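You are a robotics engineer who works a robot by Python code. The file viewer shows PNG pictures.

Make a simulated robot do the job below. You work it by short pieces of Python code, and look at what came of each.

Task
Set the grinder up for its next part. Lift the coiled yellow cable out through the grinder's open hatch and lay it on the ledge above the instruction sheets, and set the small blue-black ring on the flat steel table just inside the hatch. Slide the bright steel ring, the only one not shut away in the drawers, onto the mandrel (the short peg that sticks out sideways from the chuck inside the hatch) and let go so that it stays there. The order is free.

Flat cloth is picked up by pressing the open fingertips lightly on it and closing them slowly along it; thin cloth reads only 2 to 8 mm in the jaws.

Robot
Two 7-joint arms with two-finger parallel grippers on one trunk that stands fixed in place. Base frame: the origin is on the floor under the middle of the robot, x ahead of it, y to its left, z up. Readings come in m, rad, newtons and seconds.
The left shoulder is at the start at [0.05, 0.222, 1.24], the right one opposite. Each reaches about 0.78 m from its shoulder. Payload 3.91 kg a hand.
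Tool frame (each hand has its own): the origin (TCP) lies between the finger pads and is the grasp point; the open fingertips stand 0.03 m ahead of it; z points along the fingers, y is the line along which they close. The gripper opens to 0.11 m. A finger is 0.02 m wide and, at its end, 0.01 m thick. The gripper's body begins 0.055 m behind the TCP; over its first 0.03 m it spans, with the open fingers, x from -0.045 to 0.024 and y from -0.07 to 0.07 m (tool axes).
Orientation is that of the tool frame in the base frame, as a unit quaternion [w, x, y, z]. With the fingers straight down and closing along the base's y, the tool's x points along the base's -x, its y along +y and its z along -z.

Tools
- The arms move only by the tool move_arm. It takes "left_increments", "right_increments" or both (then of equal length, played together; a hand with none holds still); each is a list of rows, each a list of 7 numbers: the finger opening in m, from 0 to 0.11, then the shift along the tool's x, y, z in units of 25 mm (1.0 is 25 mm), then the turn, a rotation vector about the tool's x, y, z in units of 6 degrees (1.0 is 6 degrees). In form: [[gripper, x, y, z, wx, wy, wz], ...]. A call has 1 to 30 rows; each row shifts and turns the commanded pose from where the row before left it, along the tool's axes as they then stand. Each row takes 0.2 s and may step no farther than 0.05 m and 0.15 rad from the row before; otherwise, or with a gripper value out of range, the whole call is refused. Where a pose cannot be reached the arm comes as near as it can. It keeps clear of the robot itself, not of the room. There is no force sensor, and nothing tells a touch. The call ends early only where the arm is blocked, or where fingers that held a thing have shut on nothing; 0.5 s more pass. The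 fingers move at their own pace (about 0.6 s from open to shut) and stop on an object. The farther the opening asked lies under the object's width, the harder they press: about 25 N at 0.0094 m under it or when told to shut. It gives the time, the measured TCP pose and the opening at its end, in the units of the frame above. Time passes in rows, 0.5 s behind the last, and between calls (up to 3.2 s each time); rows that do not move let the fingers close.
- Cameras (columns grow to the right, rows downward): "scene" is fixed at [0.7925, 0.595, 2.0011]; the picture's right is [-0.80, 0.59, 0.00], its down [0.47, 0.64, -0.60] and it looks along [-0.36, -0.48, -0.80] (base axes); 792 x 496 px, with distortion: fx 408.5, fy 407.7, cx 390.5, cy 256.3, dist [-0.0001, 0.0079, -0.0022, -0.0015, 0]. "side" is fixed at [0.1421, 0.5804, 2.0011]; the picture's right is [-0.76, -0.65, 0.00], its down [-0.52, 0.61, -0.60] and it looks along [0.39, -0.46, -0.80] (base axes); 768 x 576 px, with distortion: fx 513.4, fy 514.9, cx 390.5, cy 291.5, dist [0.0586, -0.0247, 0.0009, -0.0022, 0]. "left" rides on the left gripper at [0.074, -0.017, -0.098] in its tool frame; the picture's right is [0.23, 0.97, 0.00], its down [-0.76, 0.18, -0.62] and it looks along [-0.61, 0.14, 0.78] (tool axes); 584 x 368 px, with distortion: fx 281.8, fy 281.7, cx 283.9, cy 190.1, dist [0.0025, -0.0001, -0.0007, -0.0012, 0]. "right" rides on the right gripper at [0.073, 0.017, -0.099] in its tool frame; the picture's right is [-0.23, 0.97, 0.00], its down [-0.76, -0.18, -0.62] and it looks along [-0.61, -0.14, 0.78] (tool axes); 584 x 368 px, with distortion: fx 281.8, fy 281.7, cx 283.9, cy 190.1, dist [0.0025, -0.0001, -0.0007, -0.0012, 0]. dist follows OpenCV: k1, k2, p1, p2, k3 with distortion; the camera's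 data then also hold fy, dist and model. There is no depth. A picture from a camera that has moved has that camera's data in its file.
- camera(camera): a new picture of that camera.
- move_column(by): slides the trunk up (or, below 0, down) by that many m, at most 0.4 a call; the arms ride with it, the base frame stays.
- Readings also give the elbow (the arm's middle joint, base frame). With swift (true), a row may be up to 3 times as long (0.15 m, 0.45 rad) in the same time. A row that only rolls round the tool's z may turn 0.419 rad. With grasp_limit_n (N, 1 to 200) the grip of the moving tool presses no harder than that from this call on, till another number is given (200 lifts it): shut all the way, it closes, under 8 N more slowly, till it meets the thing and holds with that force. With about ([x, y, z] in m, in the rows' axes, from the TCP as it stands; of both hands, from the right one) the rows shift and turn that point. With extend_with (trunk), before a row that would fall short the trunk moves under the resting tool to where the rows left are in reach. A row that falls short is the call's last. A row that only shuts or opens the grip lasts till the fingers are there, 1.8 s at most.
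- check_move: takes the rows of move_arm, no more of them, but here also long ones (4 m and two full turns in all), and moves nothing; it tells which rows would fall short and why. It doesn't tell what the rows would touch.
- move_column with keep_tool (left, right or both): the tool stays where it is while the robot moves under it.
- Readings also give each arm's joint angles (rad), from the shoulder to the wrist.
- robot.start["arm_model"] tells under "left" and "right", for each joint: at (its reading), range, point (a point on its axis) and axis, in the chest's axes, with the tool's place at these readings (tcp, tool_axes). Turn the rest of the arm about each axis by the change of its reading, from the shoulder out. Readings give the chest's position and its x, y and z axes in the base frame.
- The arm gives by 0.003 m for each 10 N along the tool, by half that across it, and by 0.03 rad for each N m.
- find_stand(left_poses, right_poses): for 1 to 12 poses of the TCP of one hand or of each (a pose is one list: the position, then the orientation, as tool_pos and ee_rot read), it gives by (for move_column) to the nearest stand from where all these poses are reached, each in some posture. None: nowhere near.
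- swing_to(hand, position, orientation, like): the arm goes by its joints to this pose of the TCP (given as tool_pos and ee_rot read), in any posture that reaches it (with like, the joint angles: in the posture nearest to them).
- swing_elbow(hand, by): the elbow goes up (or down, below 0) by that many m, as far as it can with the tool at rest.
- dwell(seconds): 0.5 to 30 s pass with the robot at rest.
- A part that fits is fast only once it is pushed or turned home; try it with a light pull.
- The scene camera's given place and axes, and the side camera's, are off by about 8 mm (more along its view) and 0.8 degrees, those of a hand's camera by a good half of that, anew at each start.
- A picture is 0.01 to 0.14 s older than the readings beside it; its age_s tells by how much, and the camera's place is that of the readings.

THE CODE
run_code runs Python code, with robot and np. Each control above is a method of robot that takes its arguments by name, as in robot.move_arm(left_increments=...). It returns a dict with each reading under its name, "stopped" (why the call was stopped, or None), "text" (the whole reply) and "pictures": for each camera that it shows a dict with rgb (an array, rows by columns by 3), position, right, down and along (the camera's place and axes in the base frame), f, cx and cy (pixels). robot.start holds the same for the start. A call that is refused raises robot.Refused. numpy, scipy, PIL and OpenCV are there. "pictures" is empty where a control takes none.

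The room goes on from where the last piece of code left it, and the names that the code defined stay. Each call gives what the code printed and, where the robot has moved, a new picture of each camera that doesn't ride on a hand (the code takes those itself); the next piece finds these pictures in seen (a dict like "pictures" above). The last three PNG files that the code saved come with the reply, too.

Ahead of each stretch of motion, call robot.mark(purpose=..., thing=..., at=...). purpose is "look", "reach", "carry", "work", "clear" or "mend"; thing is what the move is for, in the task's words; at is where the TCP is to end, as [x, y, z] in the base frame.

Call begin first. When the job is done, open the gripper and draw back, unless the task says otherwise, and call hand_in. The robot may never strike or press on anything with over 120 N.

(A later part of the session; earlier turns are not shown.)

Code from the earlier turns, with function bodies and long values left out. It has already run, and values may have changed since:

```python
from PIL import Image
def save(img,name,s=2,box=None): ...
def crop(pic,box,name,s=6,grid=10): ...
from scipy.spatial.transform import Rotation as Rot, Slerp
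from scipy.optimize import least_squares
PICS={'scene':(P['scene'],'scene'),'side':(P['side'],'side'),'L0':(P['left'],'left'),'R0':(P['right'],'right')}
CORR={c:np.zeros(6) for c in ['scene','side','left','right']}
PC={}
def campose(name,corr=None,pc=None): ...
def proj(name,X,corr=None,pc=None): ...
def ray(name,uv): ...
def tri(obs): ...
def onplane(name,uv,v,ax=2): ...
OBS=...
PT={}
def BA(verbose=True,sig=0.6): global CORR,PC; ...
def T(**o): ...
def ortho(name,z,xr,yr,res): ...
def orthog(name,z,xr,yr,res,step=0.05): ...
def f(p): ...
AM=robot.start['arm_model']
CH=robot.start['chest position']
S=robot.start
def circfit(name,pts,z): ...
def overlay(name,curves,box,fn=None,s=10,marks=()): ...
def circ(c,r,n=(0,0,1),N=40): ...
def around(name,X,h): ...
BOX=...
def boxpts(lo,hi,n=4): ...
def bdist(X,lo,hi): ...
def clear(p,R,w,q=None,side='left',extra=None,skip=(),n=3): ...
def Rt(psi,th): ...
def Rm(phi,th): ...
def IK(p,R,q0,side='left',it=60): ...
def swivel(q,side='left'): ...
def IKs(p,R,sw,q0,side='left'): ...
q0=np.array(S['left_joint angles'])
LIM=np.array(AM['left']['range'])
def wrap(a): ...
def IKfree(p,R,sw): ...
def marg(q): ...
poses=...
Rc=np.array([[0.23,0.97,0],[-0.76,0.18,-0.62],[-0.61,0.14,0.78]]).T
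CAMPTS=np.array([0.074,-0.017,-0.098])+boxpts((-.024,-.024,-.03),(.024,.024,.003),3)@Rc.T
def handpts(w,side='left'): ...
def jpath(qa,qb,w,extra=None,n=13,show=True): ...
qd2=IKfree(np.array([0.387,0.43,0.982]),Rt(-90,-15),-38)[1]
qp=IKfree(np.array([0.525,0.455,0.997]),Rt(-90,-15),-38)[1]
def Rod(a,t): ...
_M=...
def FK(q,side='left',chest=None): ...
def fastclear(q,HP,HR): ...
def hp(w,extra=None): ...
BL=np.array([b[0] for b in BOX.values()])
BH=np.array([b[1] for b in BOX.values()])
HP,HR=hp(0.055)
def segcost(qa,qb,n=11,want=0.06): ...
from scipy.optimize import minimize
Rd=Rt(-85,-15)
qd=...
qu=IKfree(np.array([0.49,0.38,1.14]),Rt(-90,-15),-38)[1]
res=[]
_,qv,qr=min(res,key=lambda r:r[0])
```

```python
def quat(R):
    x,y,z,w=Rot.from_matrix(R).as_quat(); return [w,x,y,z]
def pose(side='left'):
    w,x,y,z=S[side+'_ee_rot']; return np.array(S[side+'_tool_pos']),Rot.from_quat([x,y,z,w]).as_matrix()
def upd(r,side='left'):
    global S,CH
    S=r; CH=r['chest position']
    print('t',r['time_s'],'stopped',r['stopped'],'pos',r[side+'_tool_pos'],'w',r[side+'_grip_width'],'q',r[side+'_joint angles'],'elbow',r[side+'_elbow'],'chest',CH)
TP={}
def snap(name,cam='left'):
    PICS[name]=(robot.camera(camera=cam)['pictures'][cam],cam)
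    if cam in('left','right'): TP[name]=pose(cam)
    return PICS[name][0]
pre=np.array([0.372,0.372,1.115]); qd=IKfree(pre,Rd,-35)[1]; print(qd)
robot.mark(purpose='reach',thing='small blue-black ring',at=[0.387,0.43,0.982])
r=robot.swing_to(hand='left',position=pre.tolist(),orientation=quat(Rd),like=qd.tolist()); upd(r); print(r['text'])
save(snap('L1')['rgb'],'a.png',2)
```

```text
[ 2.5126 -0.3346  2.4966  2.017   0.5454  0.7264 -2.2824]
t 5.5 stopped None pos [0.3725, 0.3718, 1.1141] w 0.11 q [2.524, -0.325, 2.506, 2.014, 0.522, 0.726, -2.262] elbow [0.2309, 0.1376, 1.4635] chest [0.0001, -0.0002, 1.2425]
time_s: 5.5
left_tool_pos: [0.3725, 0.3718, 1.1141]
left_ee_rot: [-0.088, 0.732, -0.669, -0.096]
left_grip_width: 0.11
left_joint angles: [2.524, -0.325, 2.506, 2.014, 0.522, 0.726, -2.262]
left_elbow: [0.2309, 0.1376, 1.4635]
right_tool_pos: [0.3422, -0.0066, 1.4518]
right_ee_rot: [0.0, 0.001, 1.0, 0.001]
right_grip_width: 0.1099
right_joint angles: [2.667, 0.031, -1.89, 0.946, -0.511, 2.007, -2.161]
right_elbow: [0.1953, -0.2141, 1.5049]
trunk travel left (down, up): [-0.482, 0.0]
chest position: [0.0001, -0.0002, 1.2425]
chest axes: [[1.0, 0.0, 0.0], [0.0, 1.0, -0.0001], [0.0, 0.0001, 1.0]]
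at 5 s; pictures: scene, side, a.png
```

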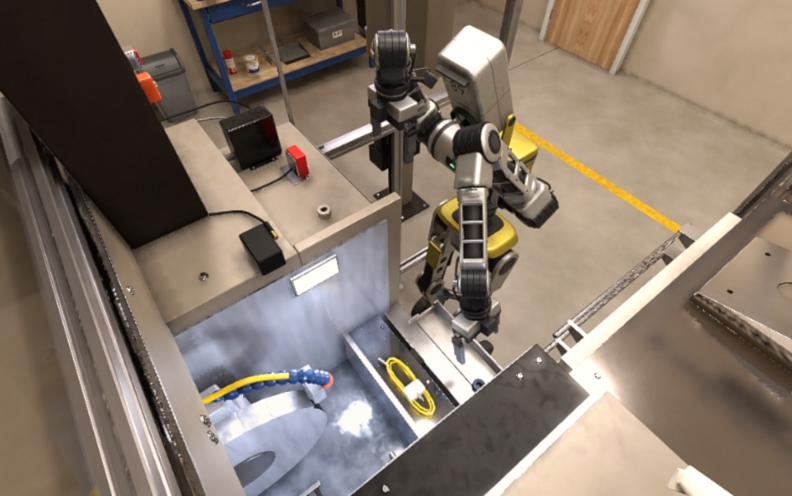

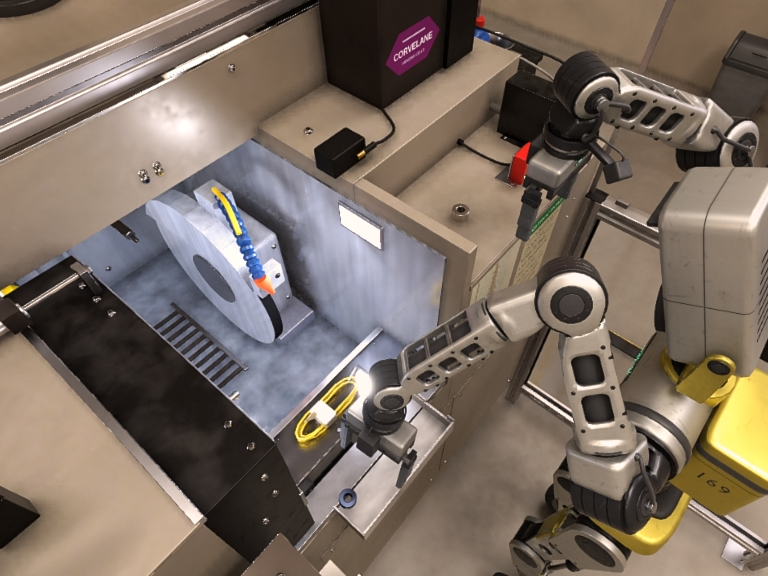

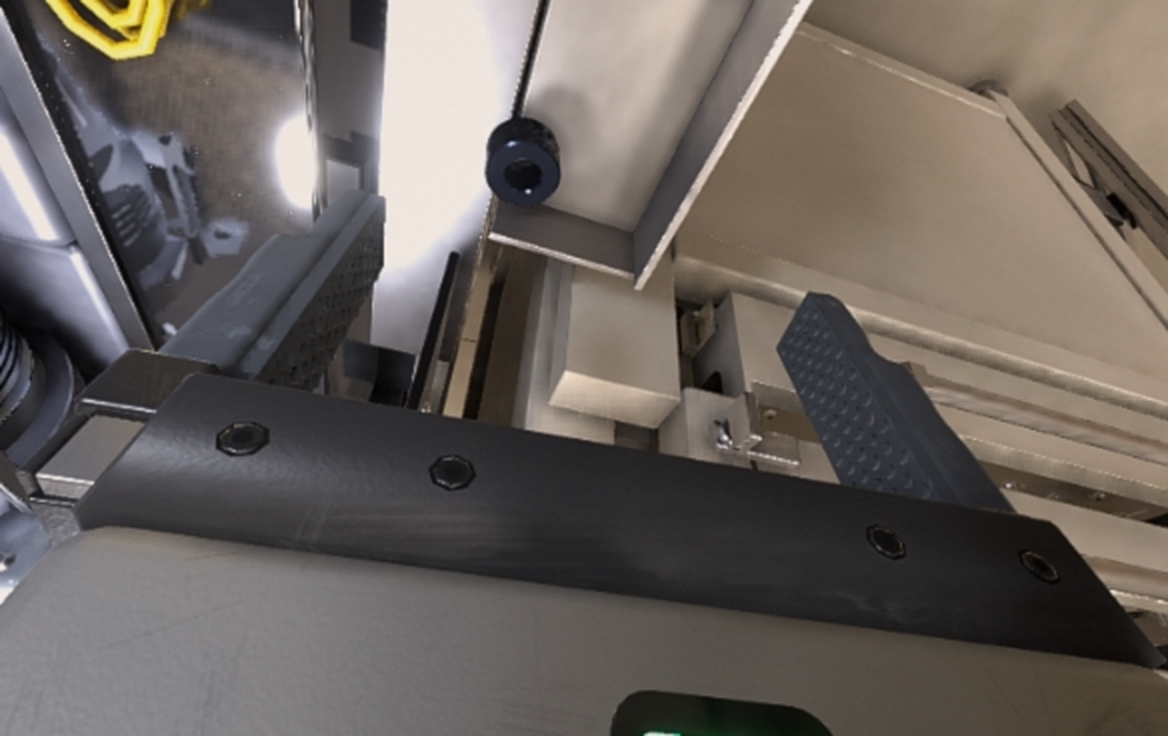

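```python
crop(PICS['L1'][0],(230,45,340,155),'a.png',10)
a=overlay('L1',[],(160,85,210,145),s=12); b=overlay('L1',[],(380,135,430,195),s=12)
Image.fromarray(np.hstack([a,b])).save('b.png')
p,R=TP['L1']
for c in ([.01,-.055,.03],[-.01,-.055,.03],[.01,.055,.03],[-.01,.055,.03],[.01,-.065,.03],[.01,.065,.03]): print(c,proj('L1',p+R@c))
for n in ('dark','trayLO','trayLI'): print(n,proj('L1',PT[n]))
pc=PICS['L1'][0]; Rn=np.array([pc['right'],pc['down'],pc['along']]).T
print(R.T@(pc['position']-p),R.T@Rn)
print(repr(S['left_ee_rot']),repr(pc['right']),pc['right'].tolist())
print(FK(S['left_joint angles'])[:2],R)
```

```text
[0.01, -0.055, 0.03] [185.3521 103.4105]
[-0.01, -0.055, 0.03] [184.74   140.3928]
[0.01, 0.055, 0.03] [399.682  150.5478]
[-0.01, 0.055, 0.03] [382.8565 180.35  ]
[0.01, -0.065, 0.03] [163.2918  98.5396]
[0.01, 0.065, 0.03] [416.946  154.3298]
dark [263.2592  87.9934]
trayLO [321.4281 144.412 ]
trayLI [249.9901 119.63  ]
[ 0.0724 -0.0171 -0.0996] [[ 0.2265 -0.7616 -0.6072]
 [ 0.974   0.1772  0.1412]
 [ 0.     -0.6235  0.7818]]
[-0.088, 0.732, -0.669, -0.096] array([-0.9504, -0.3053, -0.0589]) [-0.9504, -0.3053, -0.0589]
(array([0.3724, 0.3719, 1.1174]), array([[ 0.0864, -0.996 , -0.022 ],
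       [-0.9622, -0.0891,  0.2572],
       [-0.2581, -0.001 , -0.9661]])) [[ 0.0868 -0.996  -0.0228]
 [-0.9622 -0.0897  0.2572]
 [-0.2582 -0.0004 -0.9661]]
at 5 s; pictures: a.png, b.png
```

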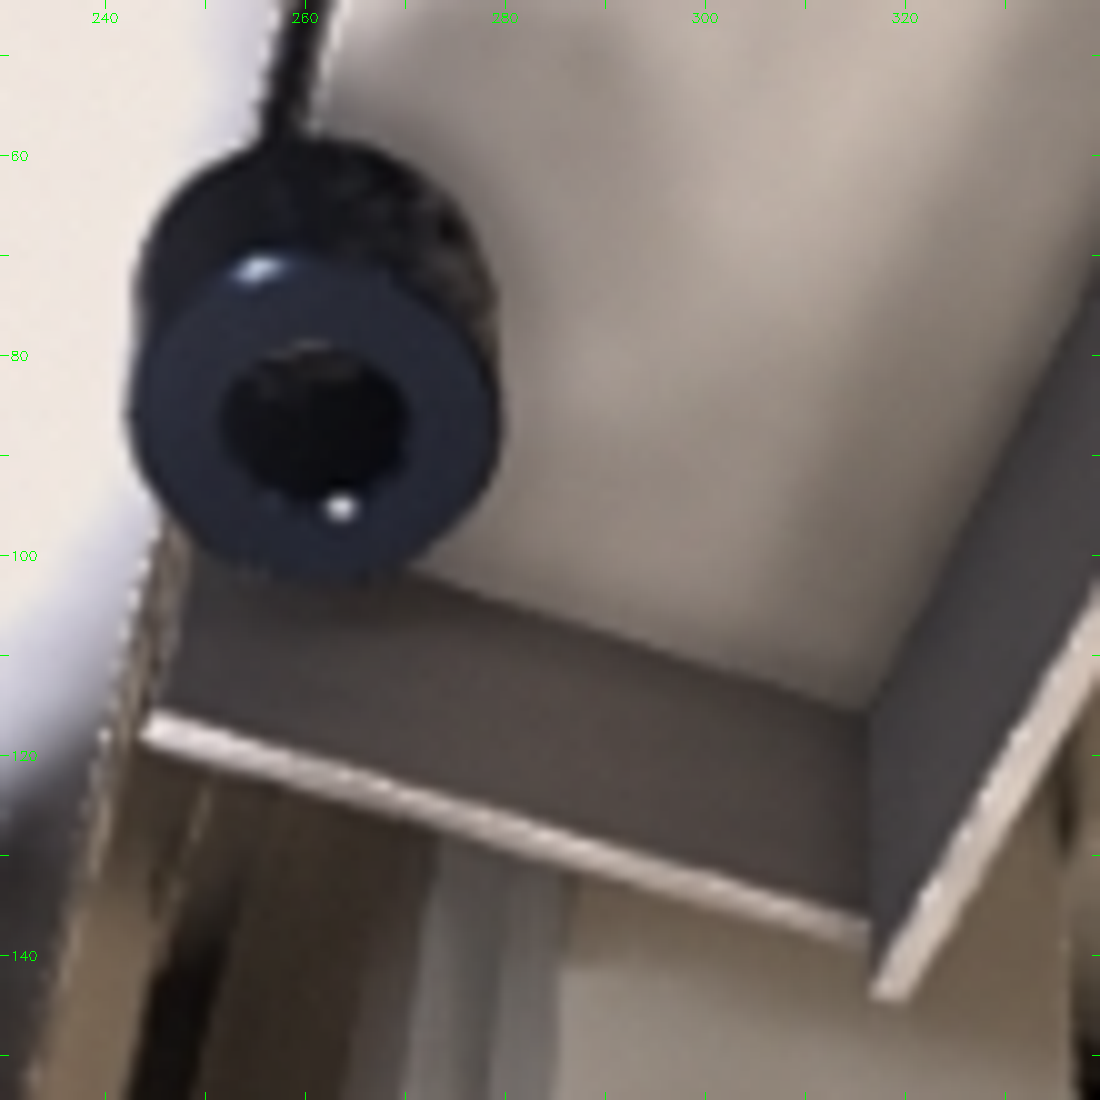

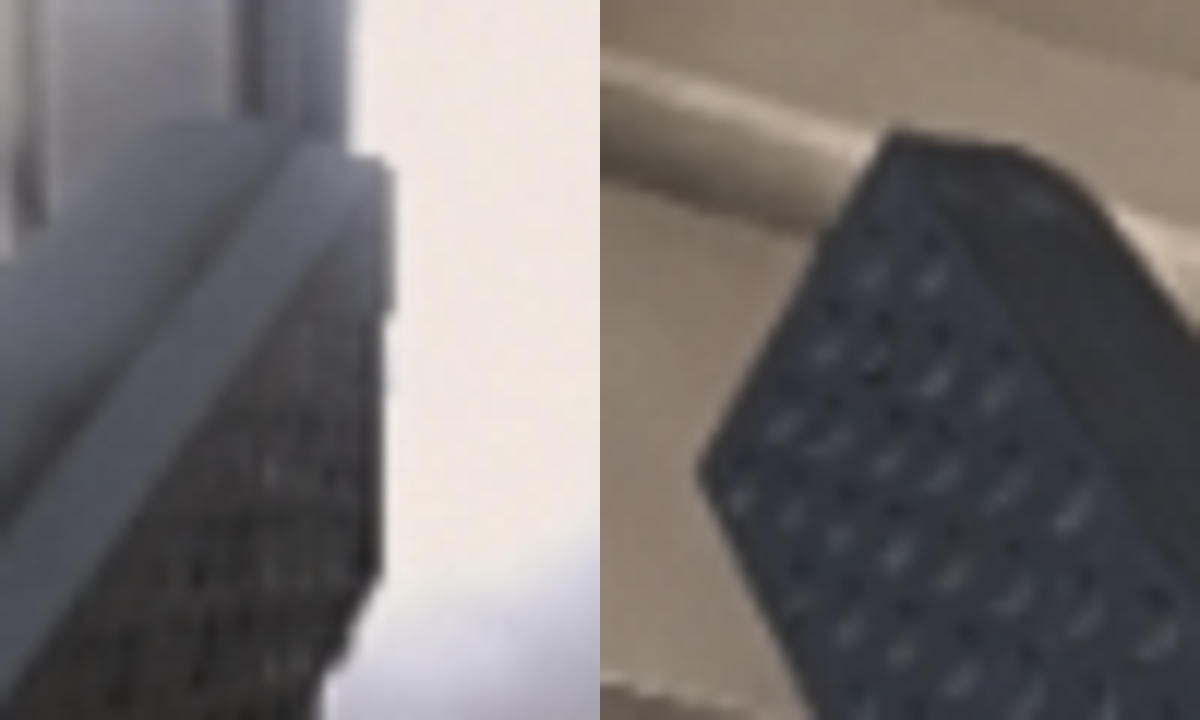

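```python
r=robot.camera(camera='left'); print({k:v for k,v in r.items() if k not in('pictures',)}); print(r['pictures']['left']['position'],PICS['L1'][0]['position'])
MT=np.array([0.0736,-0.0171,-0.0984]); MR=Rot.from_matrix(np.array([[0.2265,-0.7616,-0.6072],[0.974,0.1772,0.1412],[0,-0.6235,0.7818]])).as_matrix()
tp=dict(PICS['L1'][0]); tp.update(position=MT,right=MR[:,0],down=MR[:,1],along=MR[:,2]); PICS['tool']=(tp,'left')
FING=[((1,-1),0.11,(192.2,97.8)),((-1,-1),0.11,(191.4,132.7)),((1,1),0.11,(403.7,145.2)),((-1,1),0.11,(387.5,173.8))]
FP=np.array([0.01,0.03])
def BA(verbose=True,sig=0.6):
    global CORR,PC,FP
    cams=list(CORR); names=list(OBS)
    hp=[n for n in PICS if PICS[n][1] in('left','right') and any(n in o for o in OBS.values())]
    x0=np.concatenate([CORR[c] for c in cams]+[FP]+[PC.get(n,np.zeros(6)) for n in hp]+[tri(OBS[n]) for n in names])
    def unp(x):
        co={c:x[6*i:6*i+6] for i,c in enumerate(cams)}; o=26
        pc={n:x[o+6*i:o+6*i+6] for i,n in enumerate(hp)}; o+=6*len(hp)
        return co,x[24:26],pc,x[o:].reshape(-1,3)
    idx={n:[i for i,k in enumerate(names) if n in OBS[k]] for n in PICS}
    def f(x):
        co,fp,pc,X=unp(x); r=[]
        for c in cams:
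            s=1 if c in('scene','side') else 0.55
            r+=list(co[c]/(s*np.array([.005,.005,.008,.008,.008,.008])))
        r+=list((fp-[0.01,0.03])/0.0007)
        r+=list(((proj('tool',[[s[0]*fp[0],s[1]*w/2,fp[1]] for s,w,_ in FING],co,{})-np.array([u for _,_,u in FING]))/sig).ravel())
        for n in hp: r+=list(pc[n]/np.array([.0006]*3+[.0015]*3))
        for n,ii in idx.items():
            if ii: r+=list(((proj(n,X[ii],co,pc)-np.array([OBS[names[i]][n] for i in ii]))/sig).ravel())
        return np.array(r)
    s=least_squares(f,x0,loss='soft_l1',f_scale=2,x_scale=0.01)
    CORR,FP,PC,X=unp(s.x)
    cov=np.linalg.inv(s.jac.T@s.jac); sd=np.sqrt(np.diag(cov))[26+6*len(hp):].reshape(-1,3)
    for i,n in enumerate(names):
        PT[n]=X[i]
        if verbose is True or (verbose and n in verbose): print(n,X[i],'sd',np.round(sd[i]*1000,1),{k:tuple(np.round(proj(k,X[i])-v,1).tolist()) for k,v in OBS[n].items()})
    print('left',CORR['left'],'FP',FP,np.round(s.fun[26:26+2*len(FING)]*sig,1))
OBS['dark']['L1']=(261.0,86.3); OBS['trayLO']['L1']=(318.3,144); OBS['trayLI']['L1']=(244,117)
BA()
```

```text
{'stopped': None, 'text': 'taken', 'taken': ''}
[0.3981 0.2781 1.1916] [0.3981 0.2781 1.1916]
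screw_mid [0.4947 0.3528 0.9752] sd [1.5 1.8 4.4] {'scene': (-0.4, 0.2), 'side': (0.4, 0.2), 'L0': (-0.0, -0.0), 'R0': (0.2, 0.1)}
dark [0.3913 0.4358 0.9689] sd [0.9 2.  3.6] {'scene': (0.4, 0.1), 'side': (0.7, 0.0), 'L0': (0.0, -0.3), 'L1': (-0.5, 0.0)}
plug [0.5613 0.2305 0.9895] sd [1.9 1.6 4.5] {'scene': (0.0, -0.3), 'side': (-0.3, -0.0), 'L0': (0.2, -0.3), 'R0': (-0.1, 0.2)}
mtip [0.679  0.4439 1.0487] sd [2.2 2.2 4. ] {'scene': (0.2, -0.2), 'side': (-0.3, -0.1), 'L0': (0.2, -0.1), 'R0': (-0.2, 0.0)}
steel [ 0.5155 -0.0509  1.2883] sd [2.4 2.5 3.4] {'scene': (-0.1, -0.0), 'side': (0.1, 0.1), 'R0': (0.0, 0.0)}
trayRO [0.3233 0.1896 0.9906] sd [1.4 1.8 5.6] {'scene': (0.2, 0.1), 'side': (-0.0, 0.2), 'L0': (-0.2, 0.1)}
trayLO [0.3217 0.4648 0.9887] sd [1.3 1.9 2.8] {'side': (-0.1, -0.1), 'L0': (0.3, 0.3), 'L1': (0.3, -0.1)}
trayLI [0.3982 0.466  0.9798] sd [1.  2.2 3.3] {'side': (-0.4, 0.1), 'L0': (-0.3, 1.2), 'L1': (0.6, -0.1)}
trayRI [0.4292 0.1905 0.9843] sd [1.4 1.6 4.6] {'scene': (-0.1, 0.6), 'side': (-0.0, -0.2), 'L0': (-0.4, -0.1), 'R0': (0.2, -0.2)}
screw_r [0.4946 0.1531 0.9735] sd [1.9 2.  5.6] {'scene': (-0.2, -0.2), 'L0': (0.2, -0.0)}
screw_up [0.8175 0.049  1.3819] sd [3.6 3.  3.8] {'scene': (-0.1, -0.1), 'side': (-0.1, 0.1)}
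gold [0.6714 0.0559 1.4055] sd [2.9 2.8 3.5] {'scene': (0.0, 0.1), 'side': (0.0, -0.1)}
seam [0.6492 0.1009 1.3799] sd [2.7 2.6 3.5] {'scene': (-0.1, -0.2), 'side': (-0.1, 0.2)}
lamp1 [0.6822 0.1141 1.2676] sd [2.7 2.5 4. ] {'scene': (0.2, 0.3), 'side': (0.2, -0.3)}
lamp2 [0.5781 0.1151 1.2706] sd [2.3 2.4 3.9] {'scene': (-0.1, -0.2), 'side': (-0.1, 0.2)}
covA [0.4332 0.5262 1.3607] sd [1.6 2.2 3.3] {'scene': (-0.0, -0.0), 'side': (-0.0, 0.0)}
covB [0.4787 0.5263 1.36  ] sd [1.6 2.3 3.3] {'scene': (0.1, 0.2), 'side': (0.1, -0.1)}
covC [0.4126 0.5041 1.3592] sd [1.5 2.2 3.2] {'scene': (-0.1, -0.1), 'side': (-0.1, 0.1)}
grate [0.8448 0.3535 0.8192] sd [ 7.6  3.  11.4] {'side': (-0.0, -0.2), 'L0': (0.2, -0.1)}
left [-0.0082  0.0051  0.0002 -0.0028  0.0025 -0.0036] FP [0.0095 0.0302] [ 0.   0.  -0.3  0.4  0.  -0.1 -0.  -0.3]
at 5 s; pictures: none, as the robot has not moved
```

```python
from scipy.special import comb
CMD={'left':[pre.copy(),Rd.copy(),0.11],'right':[*pose('right'),0.11]}
def ease(n,a=0.25,b=0.35):
    t=(np.arange(n)+0.5)/n; v=np.minimum(1,np.minimum(t/a if a else 1+0*t,(1-t)/b if b else 1+0*t)); return np.cumsum(v)/v.sum()
def curve(ctrl,R1,w1,n,side='left',start=None,rs=(0,1),ws=(0,0.7),a=0.25,b=0.35):
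    p0,R0,w0=start or CMD[side]; C=np.array([p0]+list(ctrl),float); k=len(C)-1
    u=np.linspace(0,1,300)[:,None]; B=sum(comb(k,i)*u**i*(1-u)**(k-i)*C[i] for i in range(k+1))
    L=np.r_[0,np.cumsum(np.linalg.norm(np.diff(B,axis=0),axis=1))]+1e-9*np.arange(300); L/=L[-1]
    rv=Rot.from_matrix(R0.T@(R0 if R1 is None else R1)).as_rotvec(); out=[]
    for s in ease(n,a,b):
        p=np.array([np.interp(s,L,B[:,j]) for j in range(3)]); fr=np.clip((s-rs[0])/(rs[1]-rs[0]),0,1); fw=np.clip((s-ws[0])/(ws[1]-ws[0]),0,1)
        out.append([p,R0@Rot.from_rotvec(rv*fr).as_matrix(),w0+((w0 if w1 is None else w1)-w0)*fw])
    return out
def rows(path,side='left'):
    p0,R0,_=CMD[side]; out=[]
    for p,R,w in path:
        out.append([float(w),*(R0.T@(p-p0)/0.025).tolist(),*(np.degrees(Rot.from_matrix(R0.T@R).as_rotvec())/6).tolist()]); p0,R0=p,R
    return out
def sim(path,side='left',extra=None,skip=(),every=3):
    q=np.array(S[side+'_joint angles'])
    for i,(p,R,w) in enumerate(path):
        q,e=IK(p,R,q,side)
        if i%every==0 or i==len(path)-1: print(i,np.round(p,3),np.round(q,2),round(e,4),clear(p,R,max(w,0.033),q,side,extra,skip,n=2))
def go(left=None,right=None,**kw):
    a={}
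    if left: a['left_increments']=rows(left)
    if right: a['right_increments']=rows(right,'right')
    r=robot.move_arm(**a,**kw); upd(r,'left' if left else 'right')
    for s,pa in(('left',left),('right',right)):
        if pa:
            CMD[s]=list(pa[-1]); p,R=pose(s); print(s,'err mm',np.round((p-CMD[s][0])*1000,1),'deg',np.round(np.degrees(Rot.from_matrix(R@CMD[s][1].T).as_rotvec()),2))
    if r['stopped']: print(r['text'])
    return r
for k,(lo,hi) in BOX.items(): BOX[k]=(tuple(np.array(lo)+[0.003,0.0005,0.006]),tuple(np.array(hi)+[0.003,0.0005,0.006]))
BOX['sill']=((0.393,0.1,0.0),(0.48,0.6,0.949)); BOX['tray']=((0.32,0.187,0.93),(0.393,0.467,0.949))
tip=np.array([0.3913,0.4375,0.957]); g=tip-0.03*Rd[:,2]
path=curve([g+[0,-0.008,0.075],g],None,0.056,11)
sim(path); print(robot.check_move(left_increments=rows(path))['text'])
```

```text
0 [0.373 0.374 1.113] [ 2.51 -0.31  2.51  2.01  0.52  0.71 -2.27] 0.0 [(0.089, 'body', 'handles'), (0.094, 'body', 'door')]
3 [0.383 0.401 1.076] [ 2.4  -0.2   2.5   1.95  0.54  0.62 -2.3 ] 0.0 [(0.058, 'f1', 'trayF'), (0.064, 'body', 'handles')]
6 [0.391 0.423 1.024] [ 2.26 -0.09  2.53  1.88  0.56  0.5  -2.32] 0.0 [(0.029, 'f1', 'trayL'), (0.03, 'f1', 'trayF')]
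9 [0.392 0.429 0.988] [ 2.17 -0.03  2.56  1.84  0.58  0.42 -2.33] 0.0 [(0.008, 'f1', 'tray'), (0.008, 'f2', 'sill')]
10 [0.392 0.43  0.986] [ 2.17 -0.03  2.57  1.83  0.59  0.42 -2.33] 0.0 [(0.005, 'f1', 'tray'), (0.005, 'f2', 'sill')]
every row is in reach
at 5 s; pictures: scene, side
```

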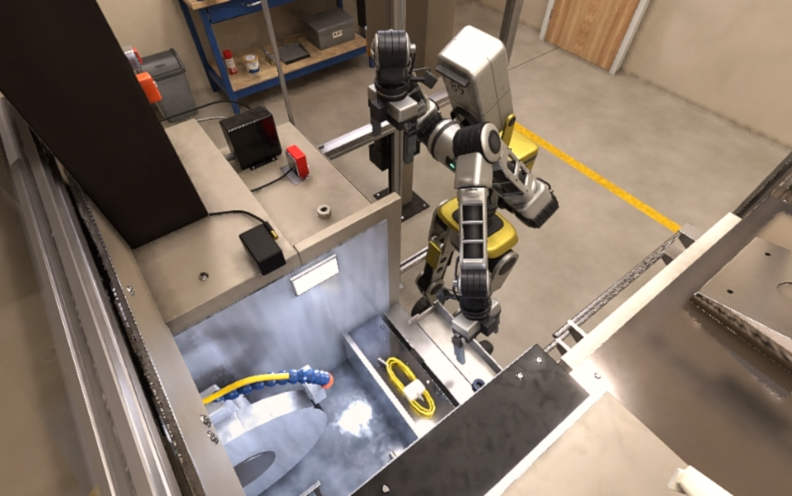

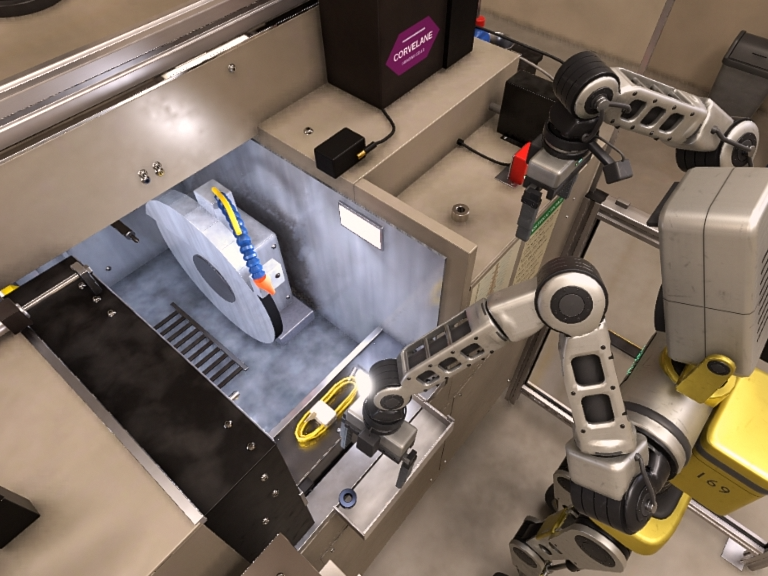

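```python
r=go(path)
save(snap('L2')['rgb'],'a.png',2)
c=PT['dark']; overlay('L2',[circ(c,0.017),circ(c,0.008),circ(c-[0,0,0.02],0.017)],around('L2',c,70),'b.png',s=7);
print(around('L2',c,70),proj('L2',c),proj('L2',PT['trayLO']),proj('L2',PT['trayLI']))
```

```text
t 7.8 stopped None pos [0.3922, 0.4292, 0.9871] w 0.0558 q [2.171, -0.024, 2.567, 1.831, 0.56, 0.426, -2.309] elbow [0.307, 0.2246, 1.3944] chest [0.0002, 0.0005, 1.2406]
left err mm [ 0.2 -0.6  1.1] deg [-0.11  0.2   0.26]
(np.int64(230), np.int64(83), np.int64(370), np.int64(223)) [300.2022 152.6952] [392.3887 239.9038] [268.5019 199.5281]
at 8 s; pictures: scene, side, a.png, b.png
```

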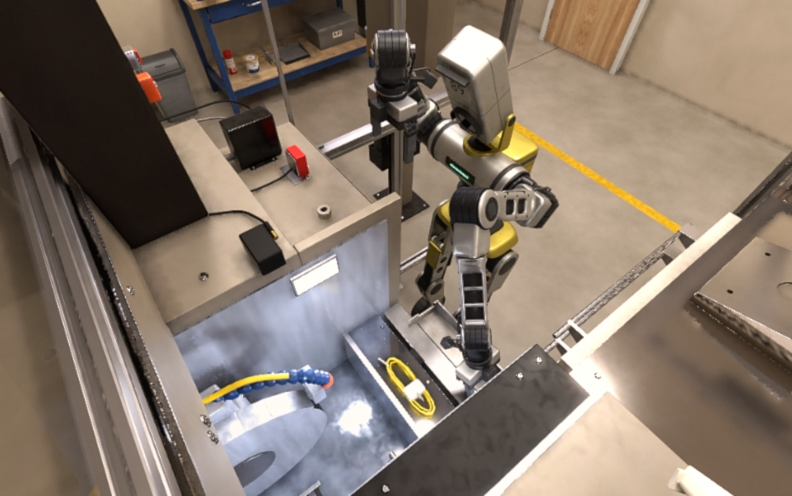

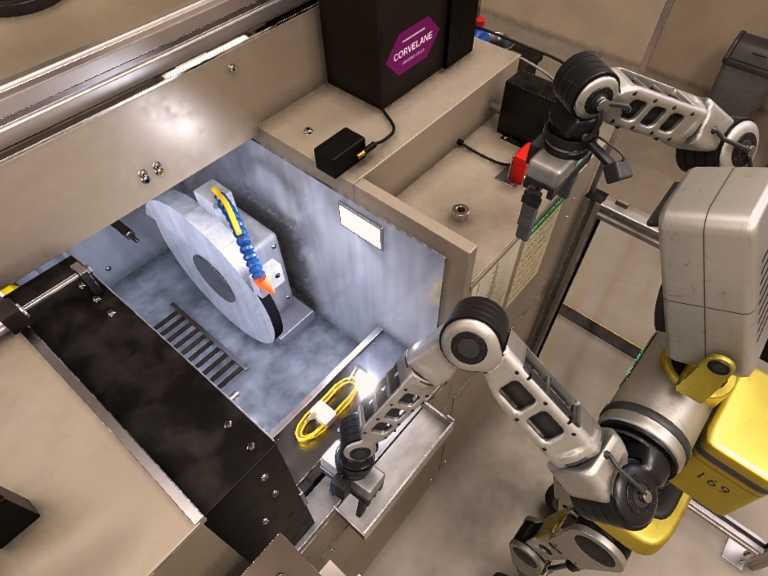

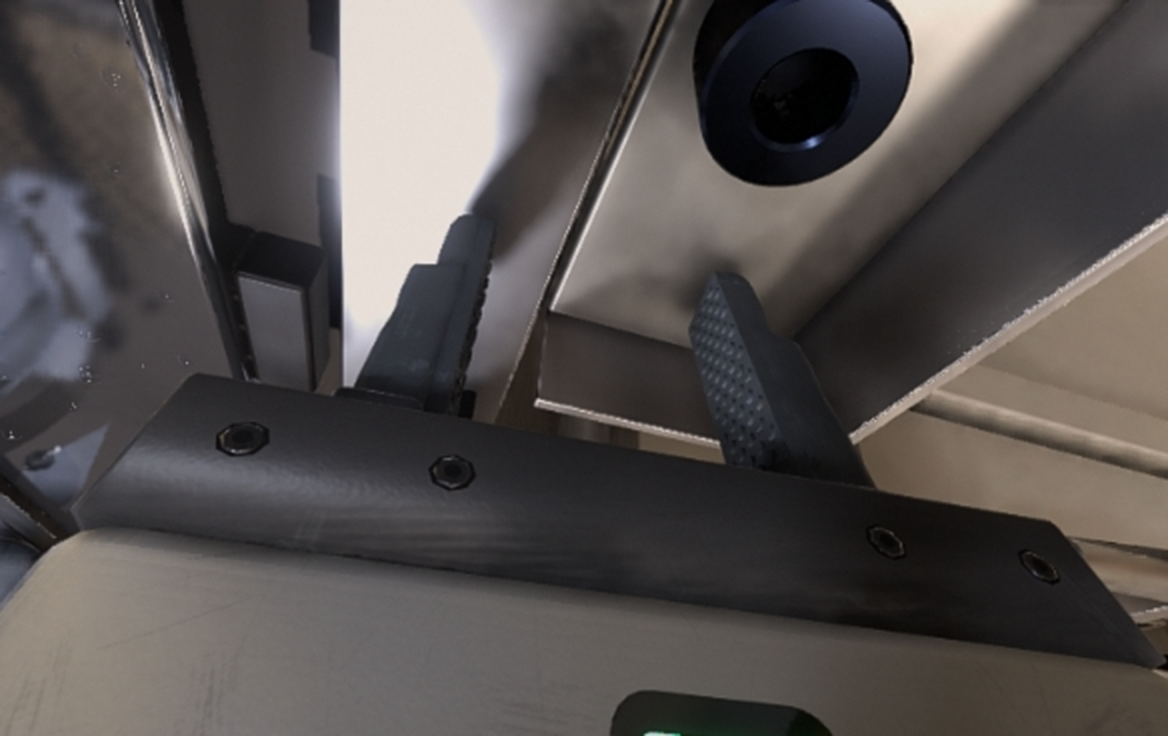

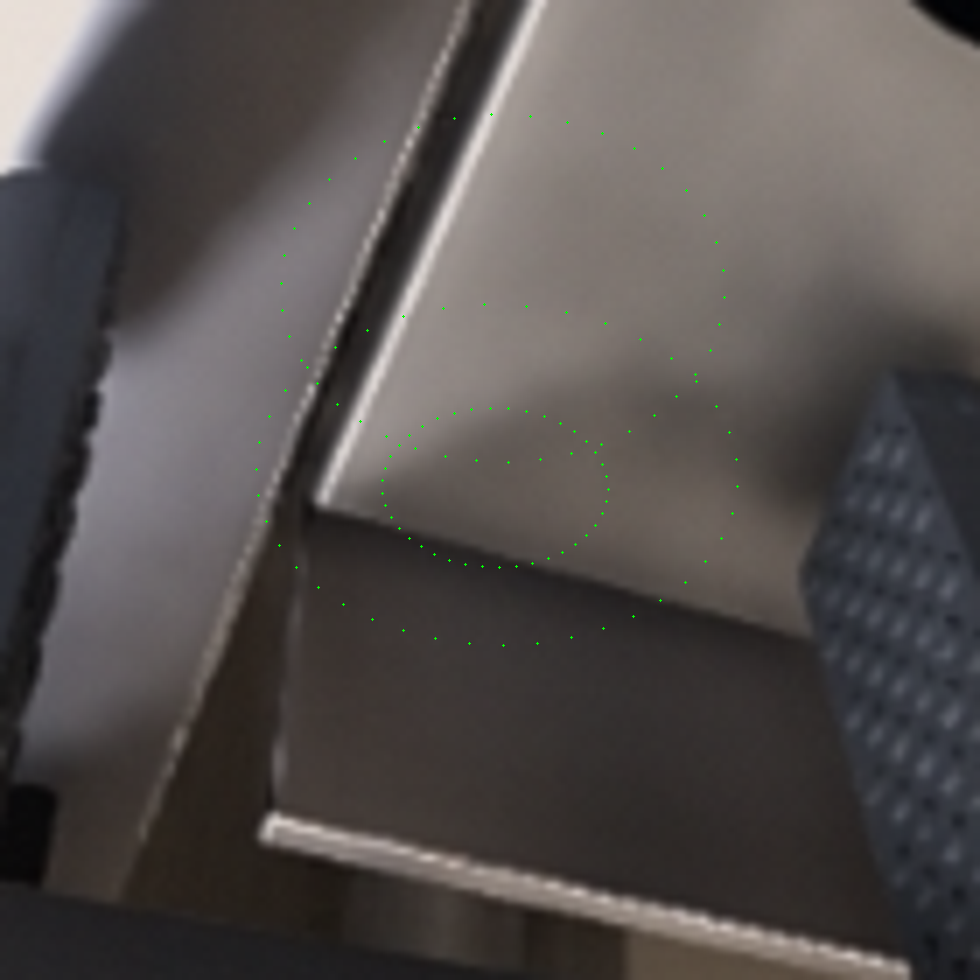

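```python
crop(PICS['L2'][0],(335,0,475,105),'a.png',8)
g2=(255*(PICS['L2'][0]['rgb']/255.)**0.5).astype(np.uint8); crop(g2,(335,0,475,105),'a.png',8)
crop(PICS['L2'][0],(225,95,445,230),'b.png',6)
crop(snap('side2','side'),(310,420,420,540),'c.png',8)
```

```text
at 8 s; pictures: a.png, b.png, c.png
```

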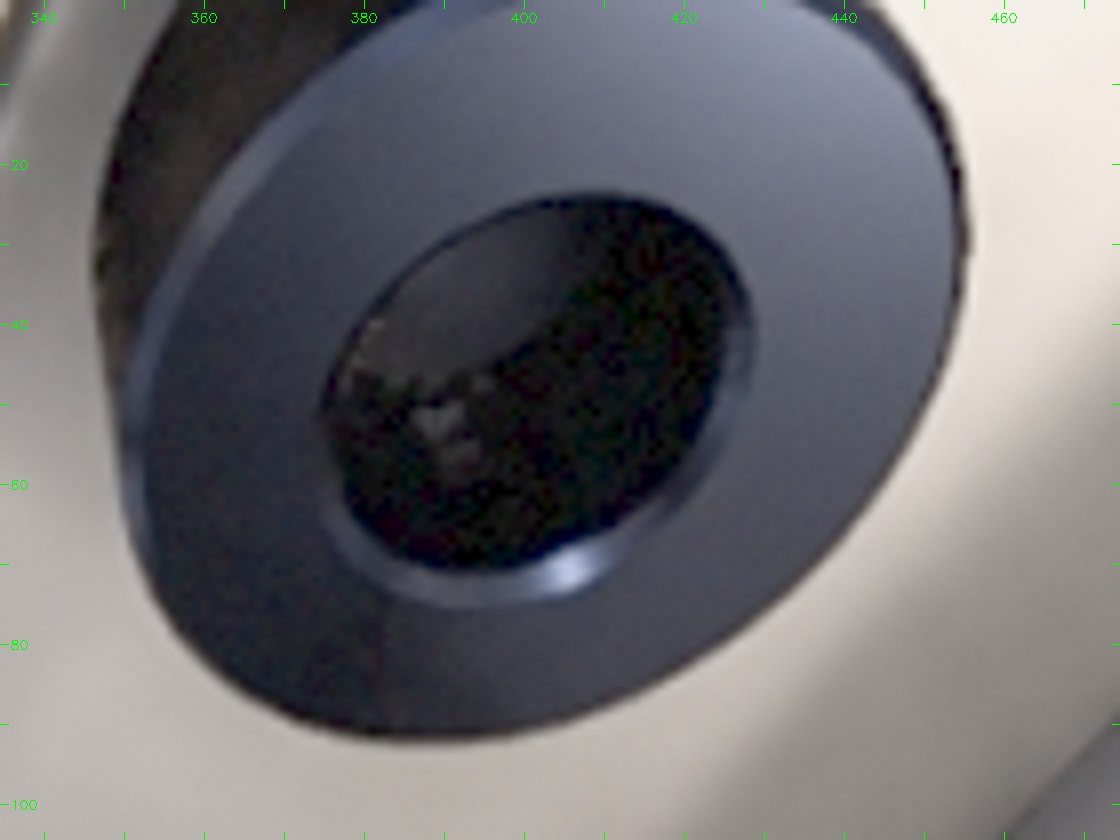

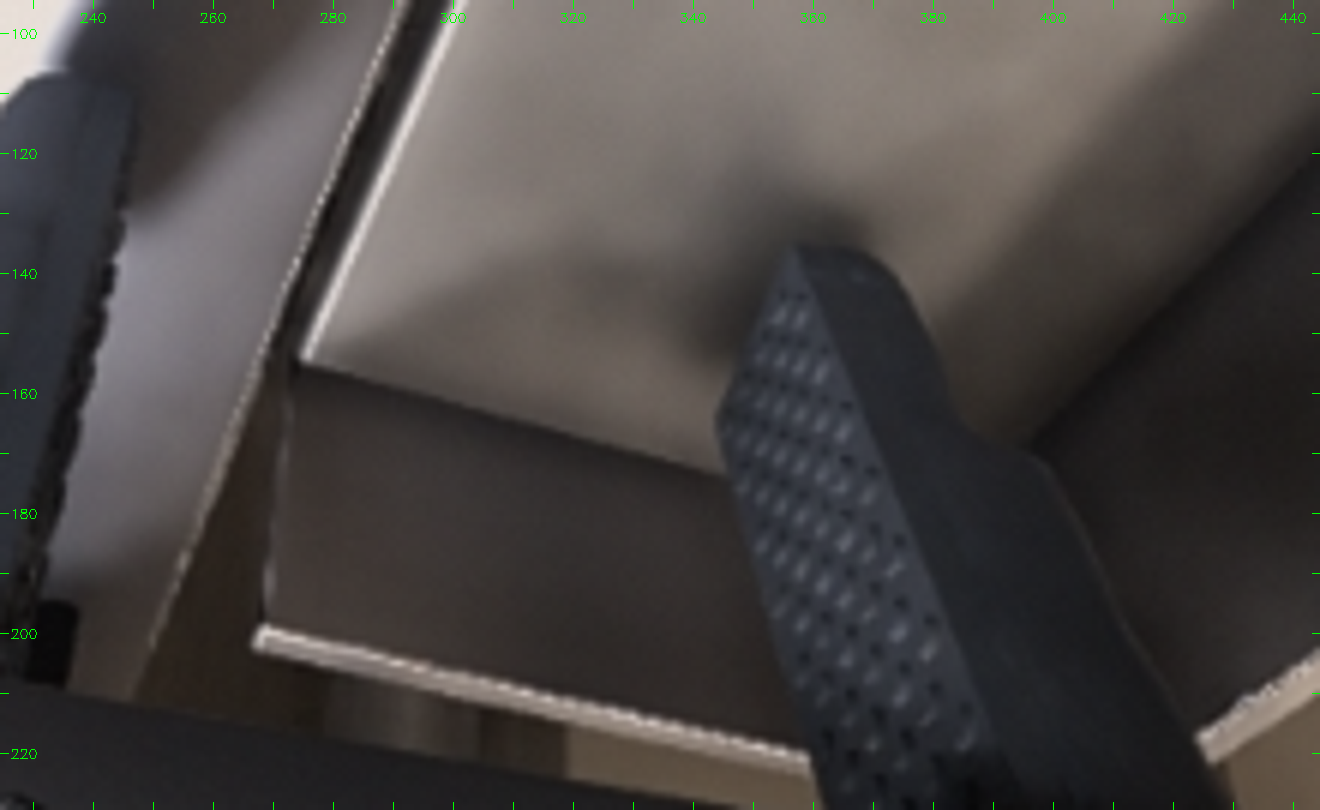

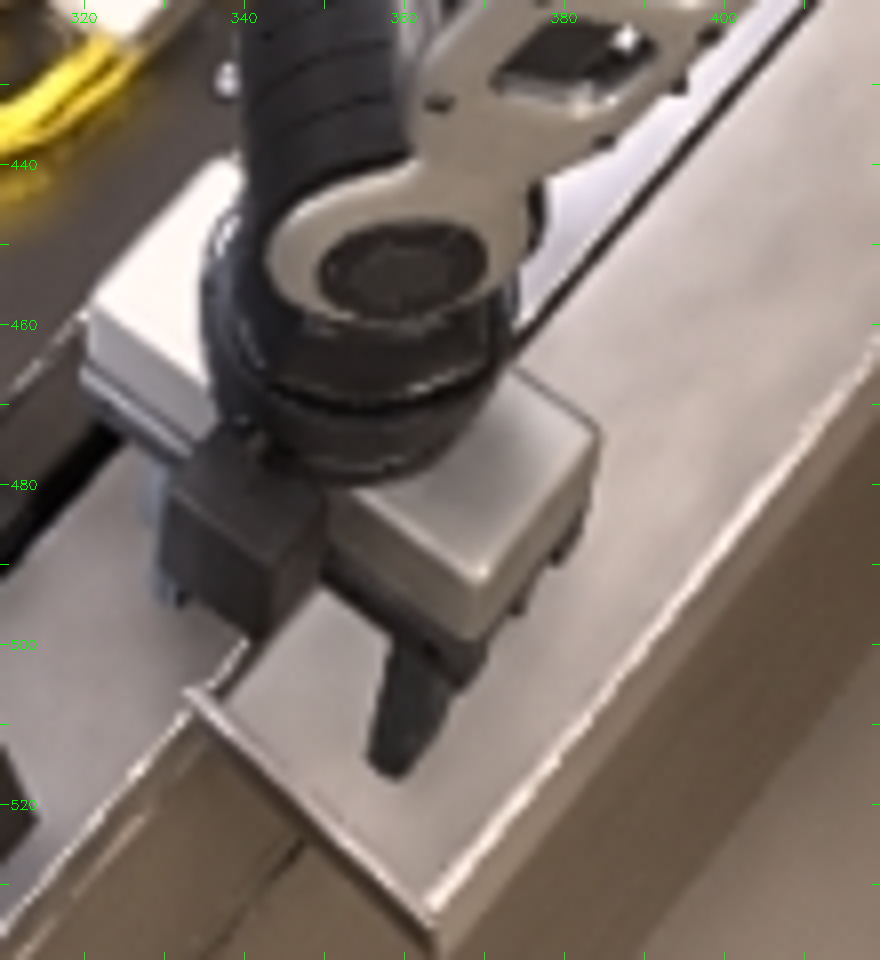

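```python
FING+= [((1,1),0.0558,(356.5,134.9)),((-1,1),0.0558,(343.8,164.2)),((1,-1),0.0558,(247.6,110))]
OBS['trayLI']={'L1':(244.3,116.8),'L2':(267.2,200.4),'side':(333.4,505.7)}
BA(['dark','trayLI','trayLO','screw_mid','mtip','steel'])
outer=[(335+x/8-.5,y/8-.5) for x,y in[(160,620),(240,695),(340,735),(440,743),(560,725),(680,670),(800,575),(890,460),(945,340),(953,240),(915,105),(145,450),(190,270),(300,130),(420,35)]]
hole=[(335+x/8-.5,y/8-.5) for x,y in[(590,192),(480,222),(400,285),(345,360),(318,440),(335,540),(400,595),(480,608),(580,588),(670,520),(735,430),(757,340),(730,250),(670,205)]]
for z in (0.964,0.968,0.972): print(z,circfit('L2',outer,z),circfit('L2',hole,z)[0])
o1=[(230+x/10-.5,45+y/10-.5) for x,y in[(127,400),(165,520),(240,572),(320,588),(410,562),(470,510),(503,420),(380,270),(300,253),(200,290)]]
print('L1',circfit('L1',o1,PT['dark'][2]))
print('floor',onplane('L2',(275,154.3),0.4635,1),onplane('L2',(344,174),0.4635,1),onplane('L1',(316.3,115.5),0.4635,1))
for z in (0.946,0.949): print('front wall foot',onplane('L2',(397,167),z),onplane('L2',(444,114),z),onplane('L2',(560,0),z))
print('front wall top',onplane('L2',(425,217),PT['trayLO'][2]),onplane('L2',(583,107),PT['trayLO'][2]))
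print('cable end',onplane('L1',(60,29),0.99))
```

```text
screw_mid [0.4944 0.3525 0.9751] sd [1.4 1.6 3.7] {'scene': (-0.4, 0.2), 'side': (0.4, 0.2), 'L0': (-0.1, 0.0), 'R0': (0.2, 0.1)}
dark [0.3914 0.4356 0.9693] sd [0.8 1.7 2.5] {'scene': (0.4, 0.1), 'side': (0.5, -0.0), 'L0': (0.0, 0.0), 'L1': (-0.2, -0.0)}
mtip [0.6786 0.4435 1.0485] sd [2.  2.  3.3] {'scene': (0.2, -0.2), 'side': (-0.3, -0.0), 'L0': (0.2, -0.0), 'R0': (-0.2, 0.0)}
steel [ 0.5153 -0.0508  1.288 ] sd [2.4 2.4 3.1] {'scene': (-0.1, -0.0), 'side': (0.1, 0.0), 'R0': (0.0, 0.0)}
trayLO [0.3219 0.4647 0.9889] sd [1.  1.6 2. ] {'side': (-0.3, -0.0), 'L0': (0.3, 0.6), 'L1': (0.5, -0.2)}
trayLI [0.3988 0.4655 0.9807] sd [0.6 1.8 1.8] {'L1': (-0.0, 0.1), 'L2': (0.1, -0.0), 'side': (-0.1, -0.1)}
left [-0.0081  0.0052  0.0005 -0.002   0.002  -0.0039] FP [0.0094 0.0302] [-0.2 -0.1 -0.6  0.2  0.2 -0.   0.3 -0.3 -0.4 -0.4 -0.8  0.1  1.3  0.5]
0.964 (array([0.3745, 0.3784, 0.0172]), array([ 0.6,  0.2, -0. , -0.2,  0. , -0.1, -0.1, -0.1,  0.2,  0. ,  0. , -0.5, -0.1, -0.1,  0.2])) [0.374  0.3784 0.0094]
0.968 (array([0.3764, 0.3769, 0.0166]), array([ 0.5,  0.2, -0. , -0.2,  0. , -0.1, -0.1, -0.1,  0.2,  0. ,  0. , -0.5, -0.1, -0.1,  0.2])) [0.376 0.377 0.009]
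0.972 (array([0.3784, 0.3755, 0.0159]), array([ 0.5,  0.2, -0. , -0.1,  0. , -0.1, -0.1, -0.1,  0.2,  0. ,  0. , -0.5, -0.1, -0.1,  0.1])) [0.3779 0.3755 0.0087]
L1 (array([0.3913, 0.4369, 0.0169]), array([-0.2,  0.7,  0.4,  0.1, -0.8, -0.6,  0.7,  0.4,  0.2, -0.9]))
floor [0.3977 0.4635 0.9473] [0.3509 0.4635 0.9482] [0.3247 0.4635 0.9476]
front wall foot [0.3223 0.4473 0.946 ] [0.3251 0.4047 0.946 ] [0.3238 0.3503 0.946 ]
front wall foot [0.3248 0.4447 0.949 ] [0.3276 0.4031 0.949 ] [0.3263 0.35   0.949 ]
front wall top [0.3225 0.4365 0.9889] [0.323  0.3651 0.9889]
cable end [0.5412 0.4278 0.99  ]
at 8 s; pictures: none, as the robot has not moved
```

```python
tip=np.array([0.3762,0.3790,0.956]); g=tip-0.03*Rd[:,2]
p0=CMD['left'][0]
path=curve([g-Rd[:,0]*[1,1,0]*0.056,g-Rd[:,0]*[1,1,0]*0.04,g],None,None,8)
ring=np.array([0.3762,0.377,0.962])
for p,R,w in path: print(np.round(R.T@(ring-p)*1000),end=' ')
path+=[[g,Rd,0.0]]
robot.mark(purpose='mend',thing='small blue-black ring',at=g.tolist())
r=go(path)
save(snap('L3')['rgb'],'a.png',2)
```

```text
[55. 17. 10.] [51.  9. 10.] [42.  3. 13.] [30.  1. 16.] [19.  0. 19.] [ 9.  0. 21.] [ 2.  0. 23.] [ 0.  0. 24.] t 10.2 stopped None pos [0.3777, 0.3709, 0.9863] w 0.0331 q [2.166, -0.276, 2.564, 1.991, 0.918, 0.452, -2.491] elbow [0.2993, 0.1507, 1.3887] chest [-0.0004, -0.0, 1.2406]
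left err mm [ 0.8 -0.4  1.3] deg [ 0.22 -0.04 -0.26]
at 10 s; pictures: scene, side, a.png
```

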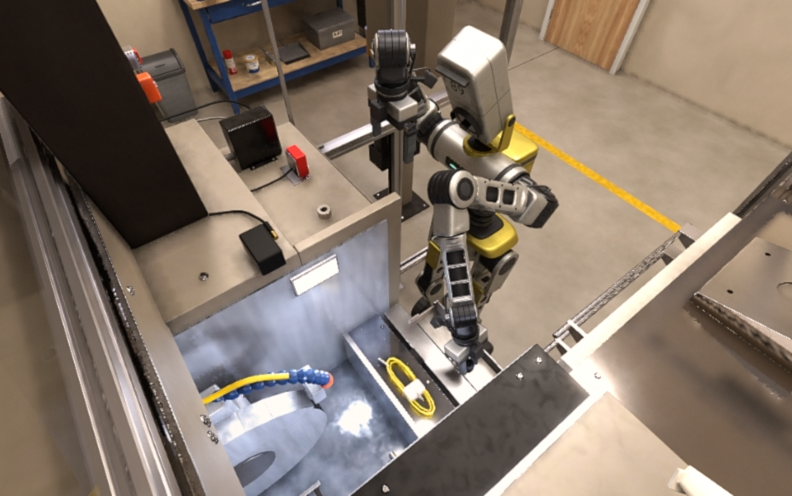

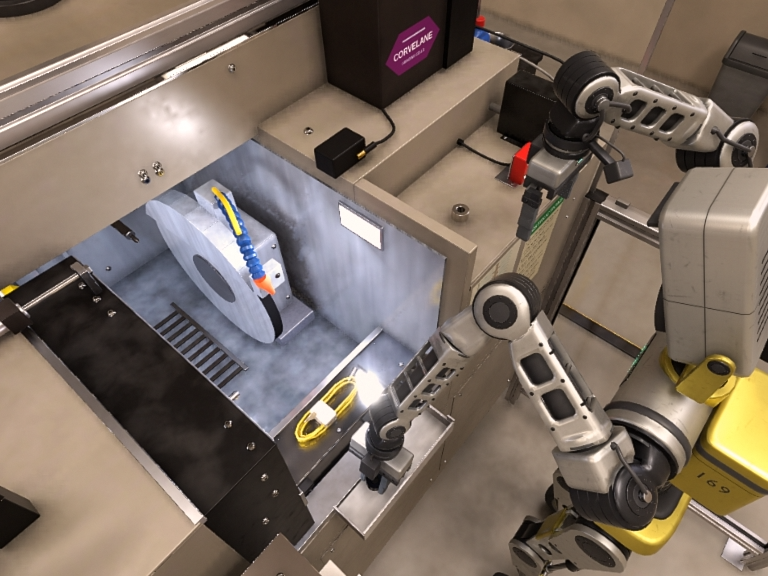

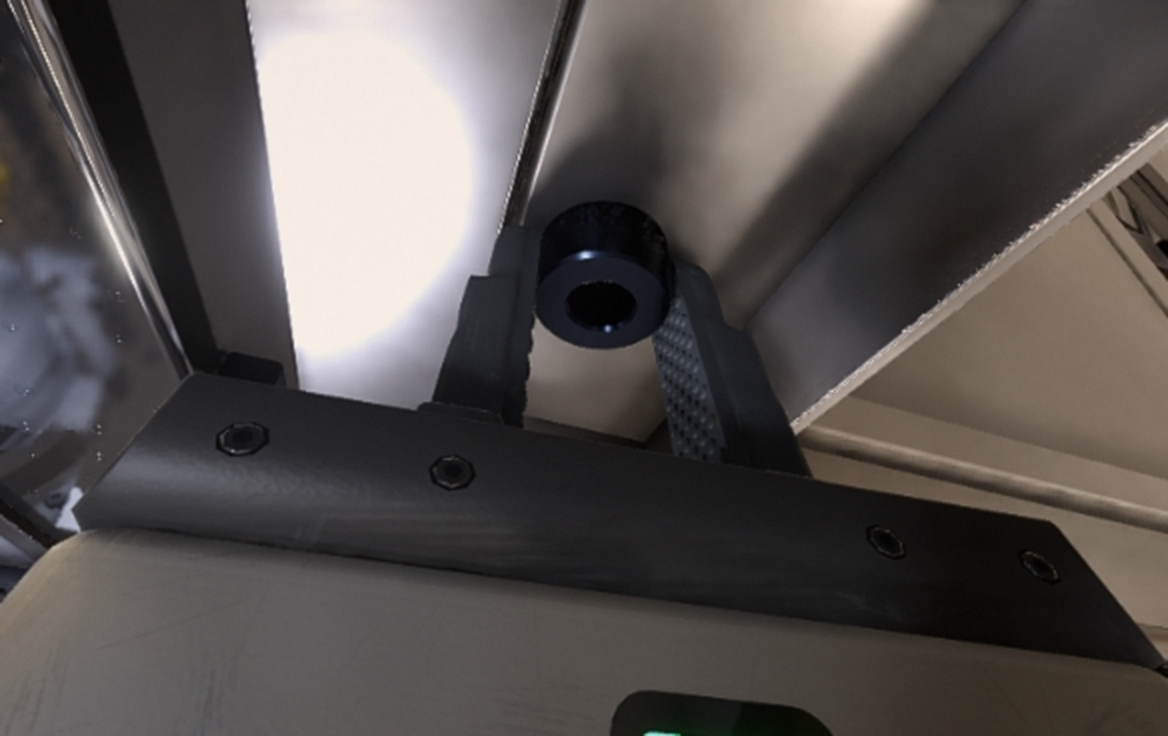

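```python
def gam(n,g=0.6): return (255*(PICS[n][0]['rgb']/255.)**g).astype(np.uint8)
crop(gam('L2'),(0,100,180,260),'a.png',6)
print(T(L0=(357.3,134.2),L2=(20,229)))
for z in (0.968,0.972,0.976):
    print(z,'front edge',onplane('L2',(118,185),z),onplane('L2',(60,5),z),onplane('L1',(149,20),z),onplane('scene',(440,390),z),onplane('L0',(300,114.5),z))
```

```text
(array([0.5112, 0.5413, 0.9899]), {'L0': [-7.0, 8.2], 'L2': [47.8, 5.9]})
0.968 front edge [0.4844 0.5038 0.968 ] [0.4882 0.4014 0.968 ] [0.4864 0.4113 0.968 ] [0.4803 0.3879 0.968 ] [0.4826 0.4168 0.968 ]
0.972 front edge [0.482  0.4972 0.972 ] [0.4857 0.3989 0.972 ] [0.4849 0.409  0.972 ] [0.4815 0.3887 0.972 ] [0.481  0.4161 0.972 ]
0.976 front edge [0.4796 0.4906 0.976 ] [0.4831 0.3965 0.976 ] [0.4835 0.4068 0.976 ] [0.4827 0.3895 0.976 ] [0.4793 0.4155 0.976 ]
at 10 s; pictures: a.png
```

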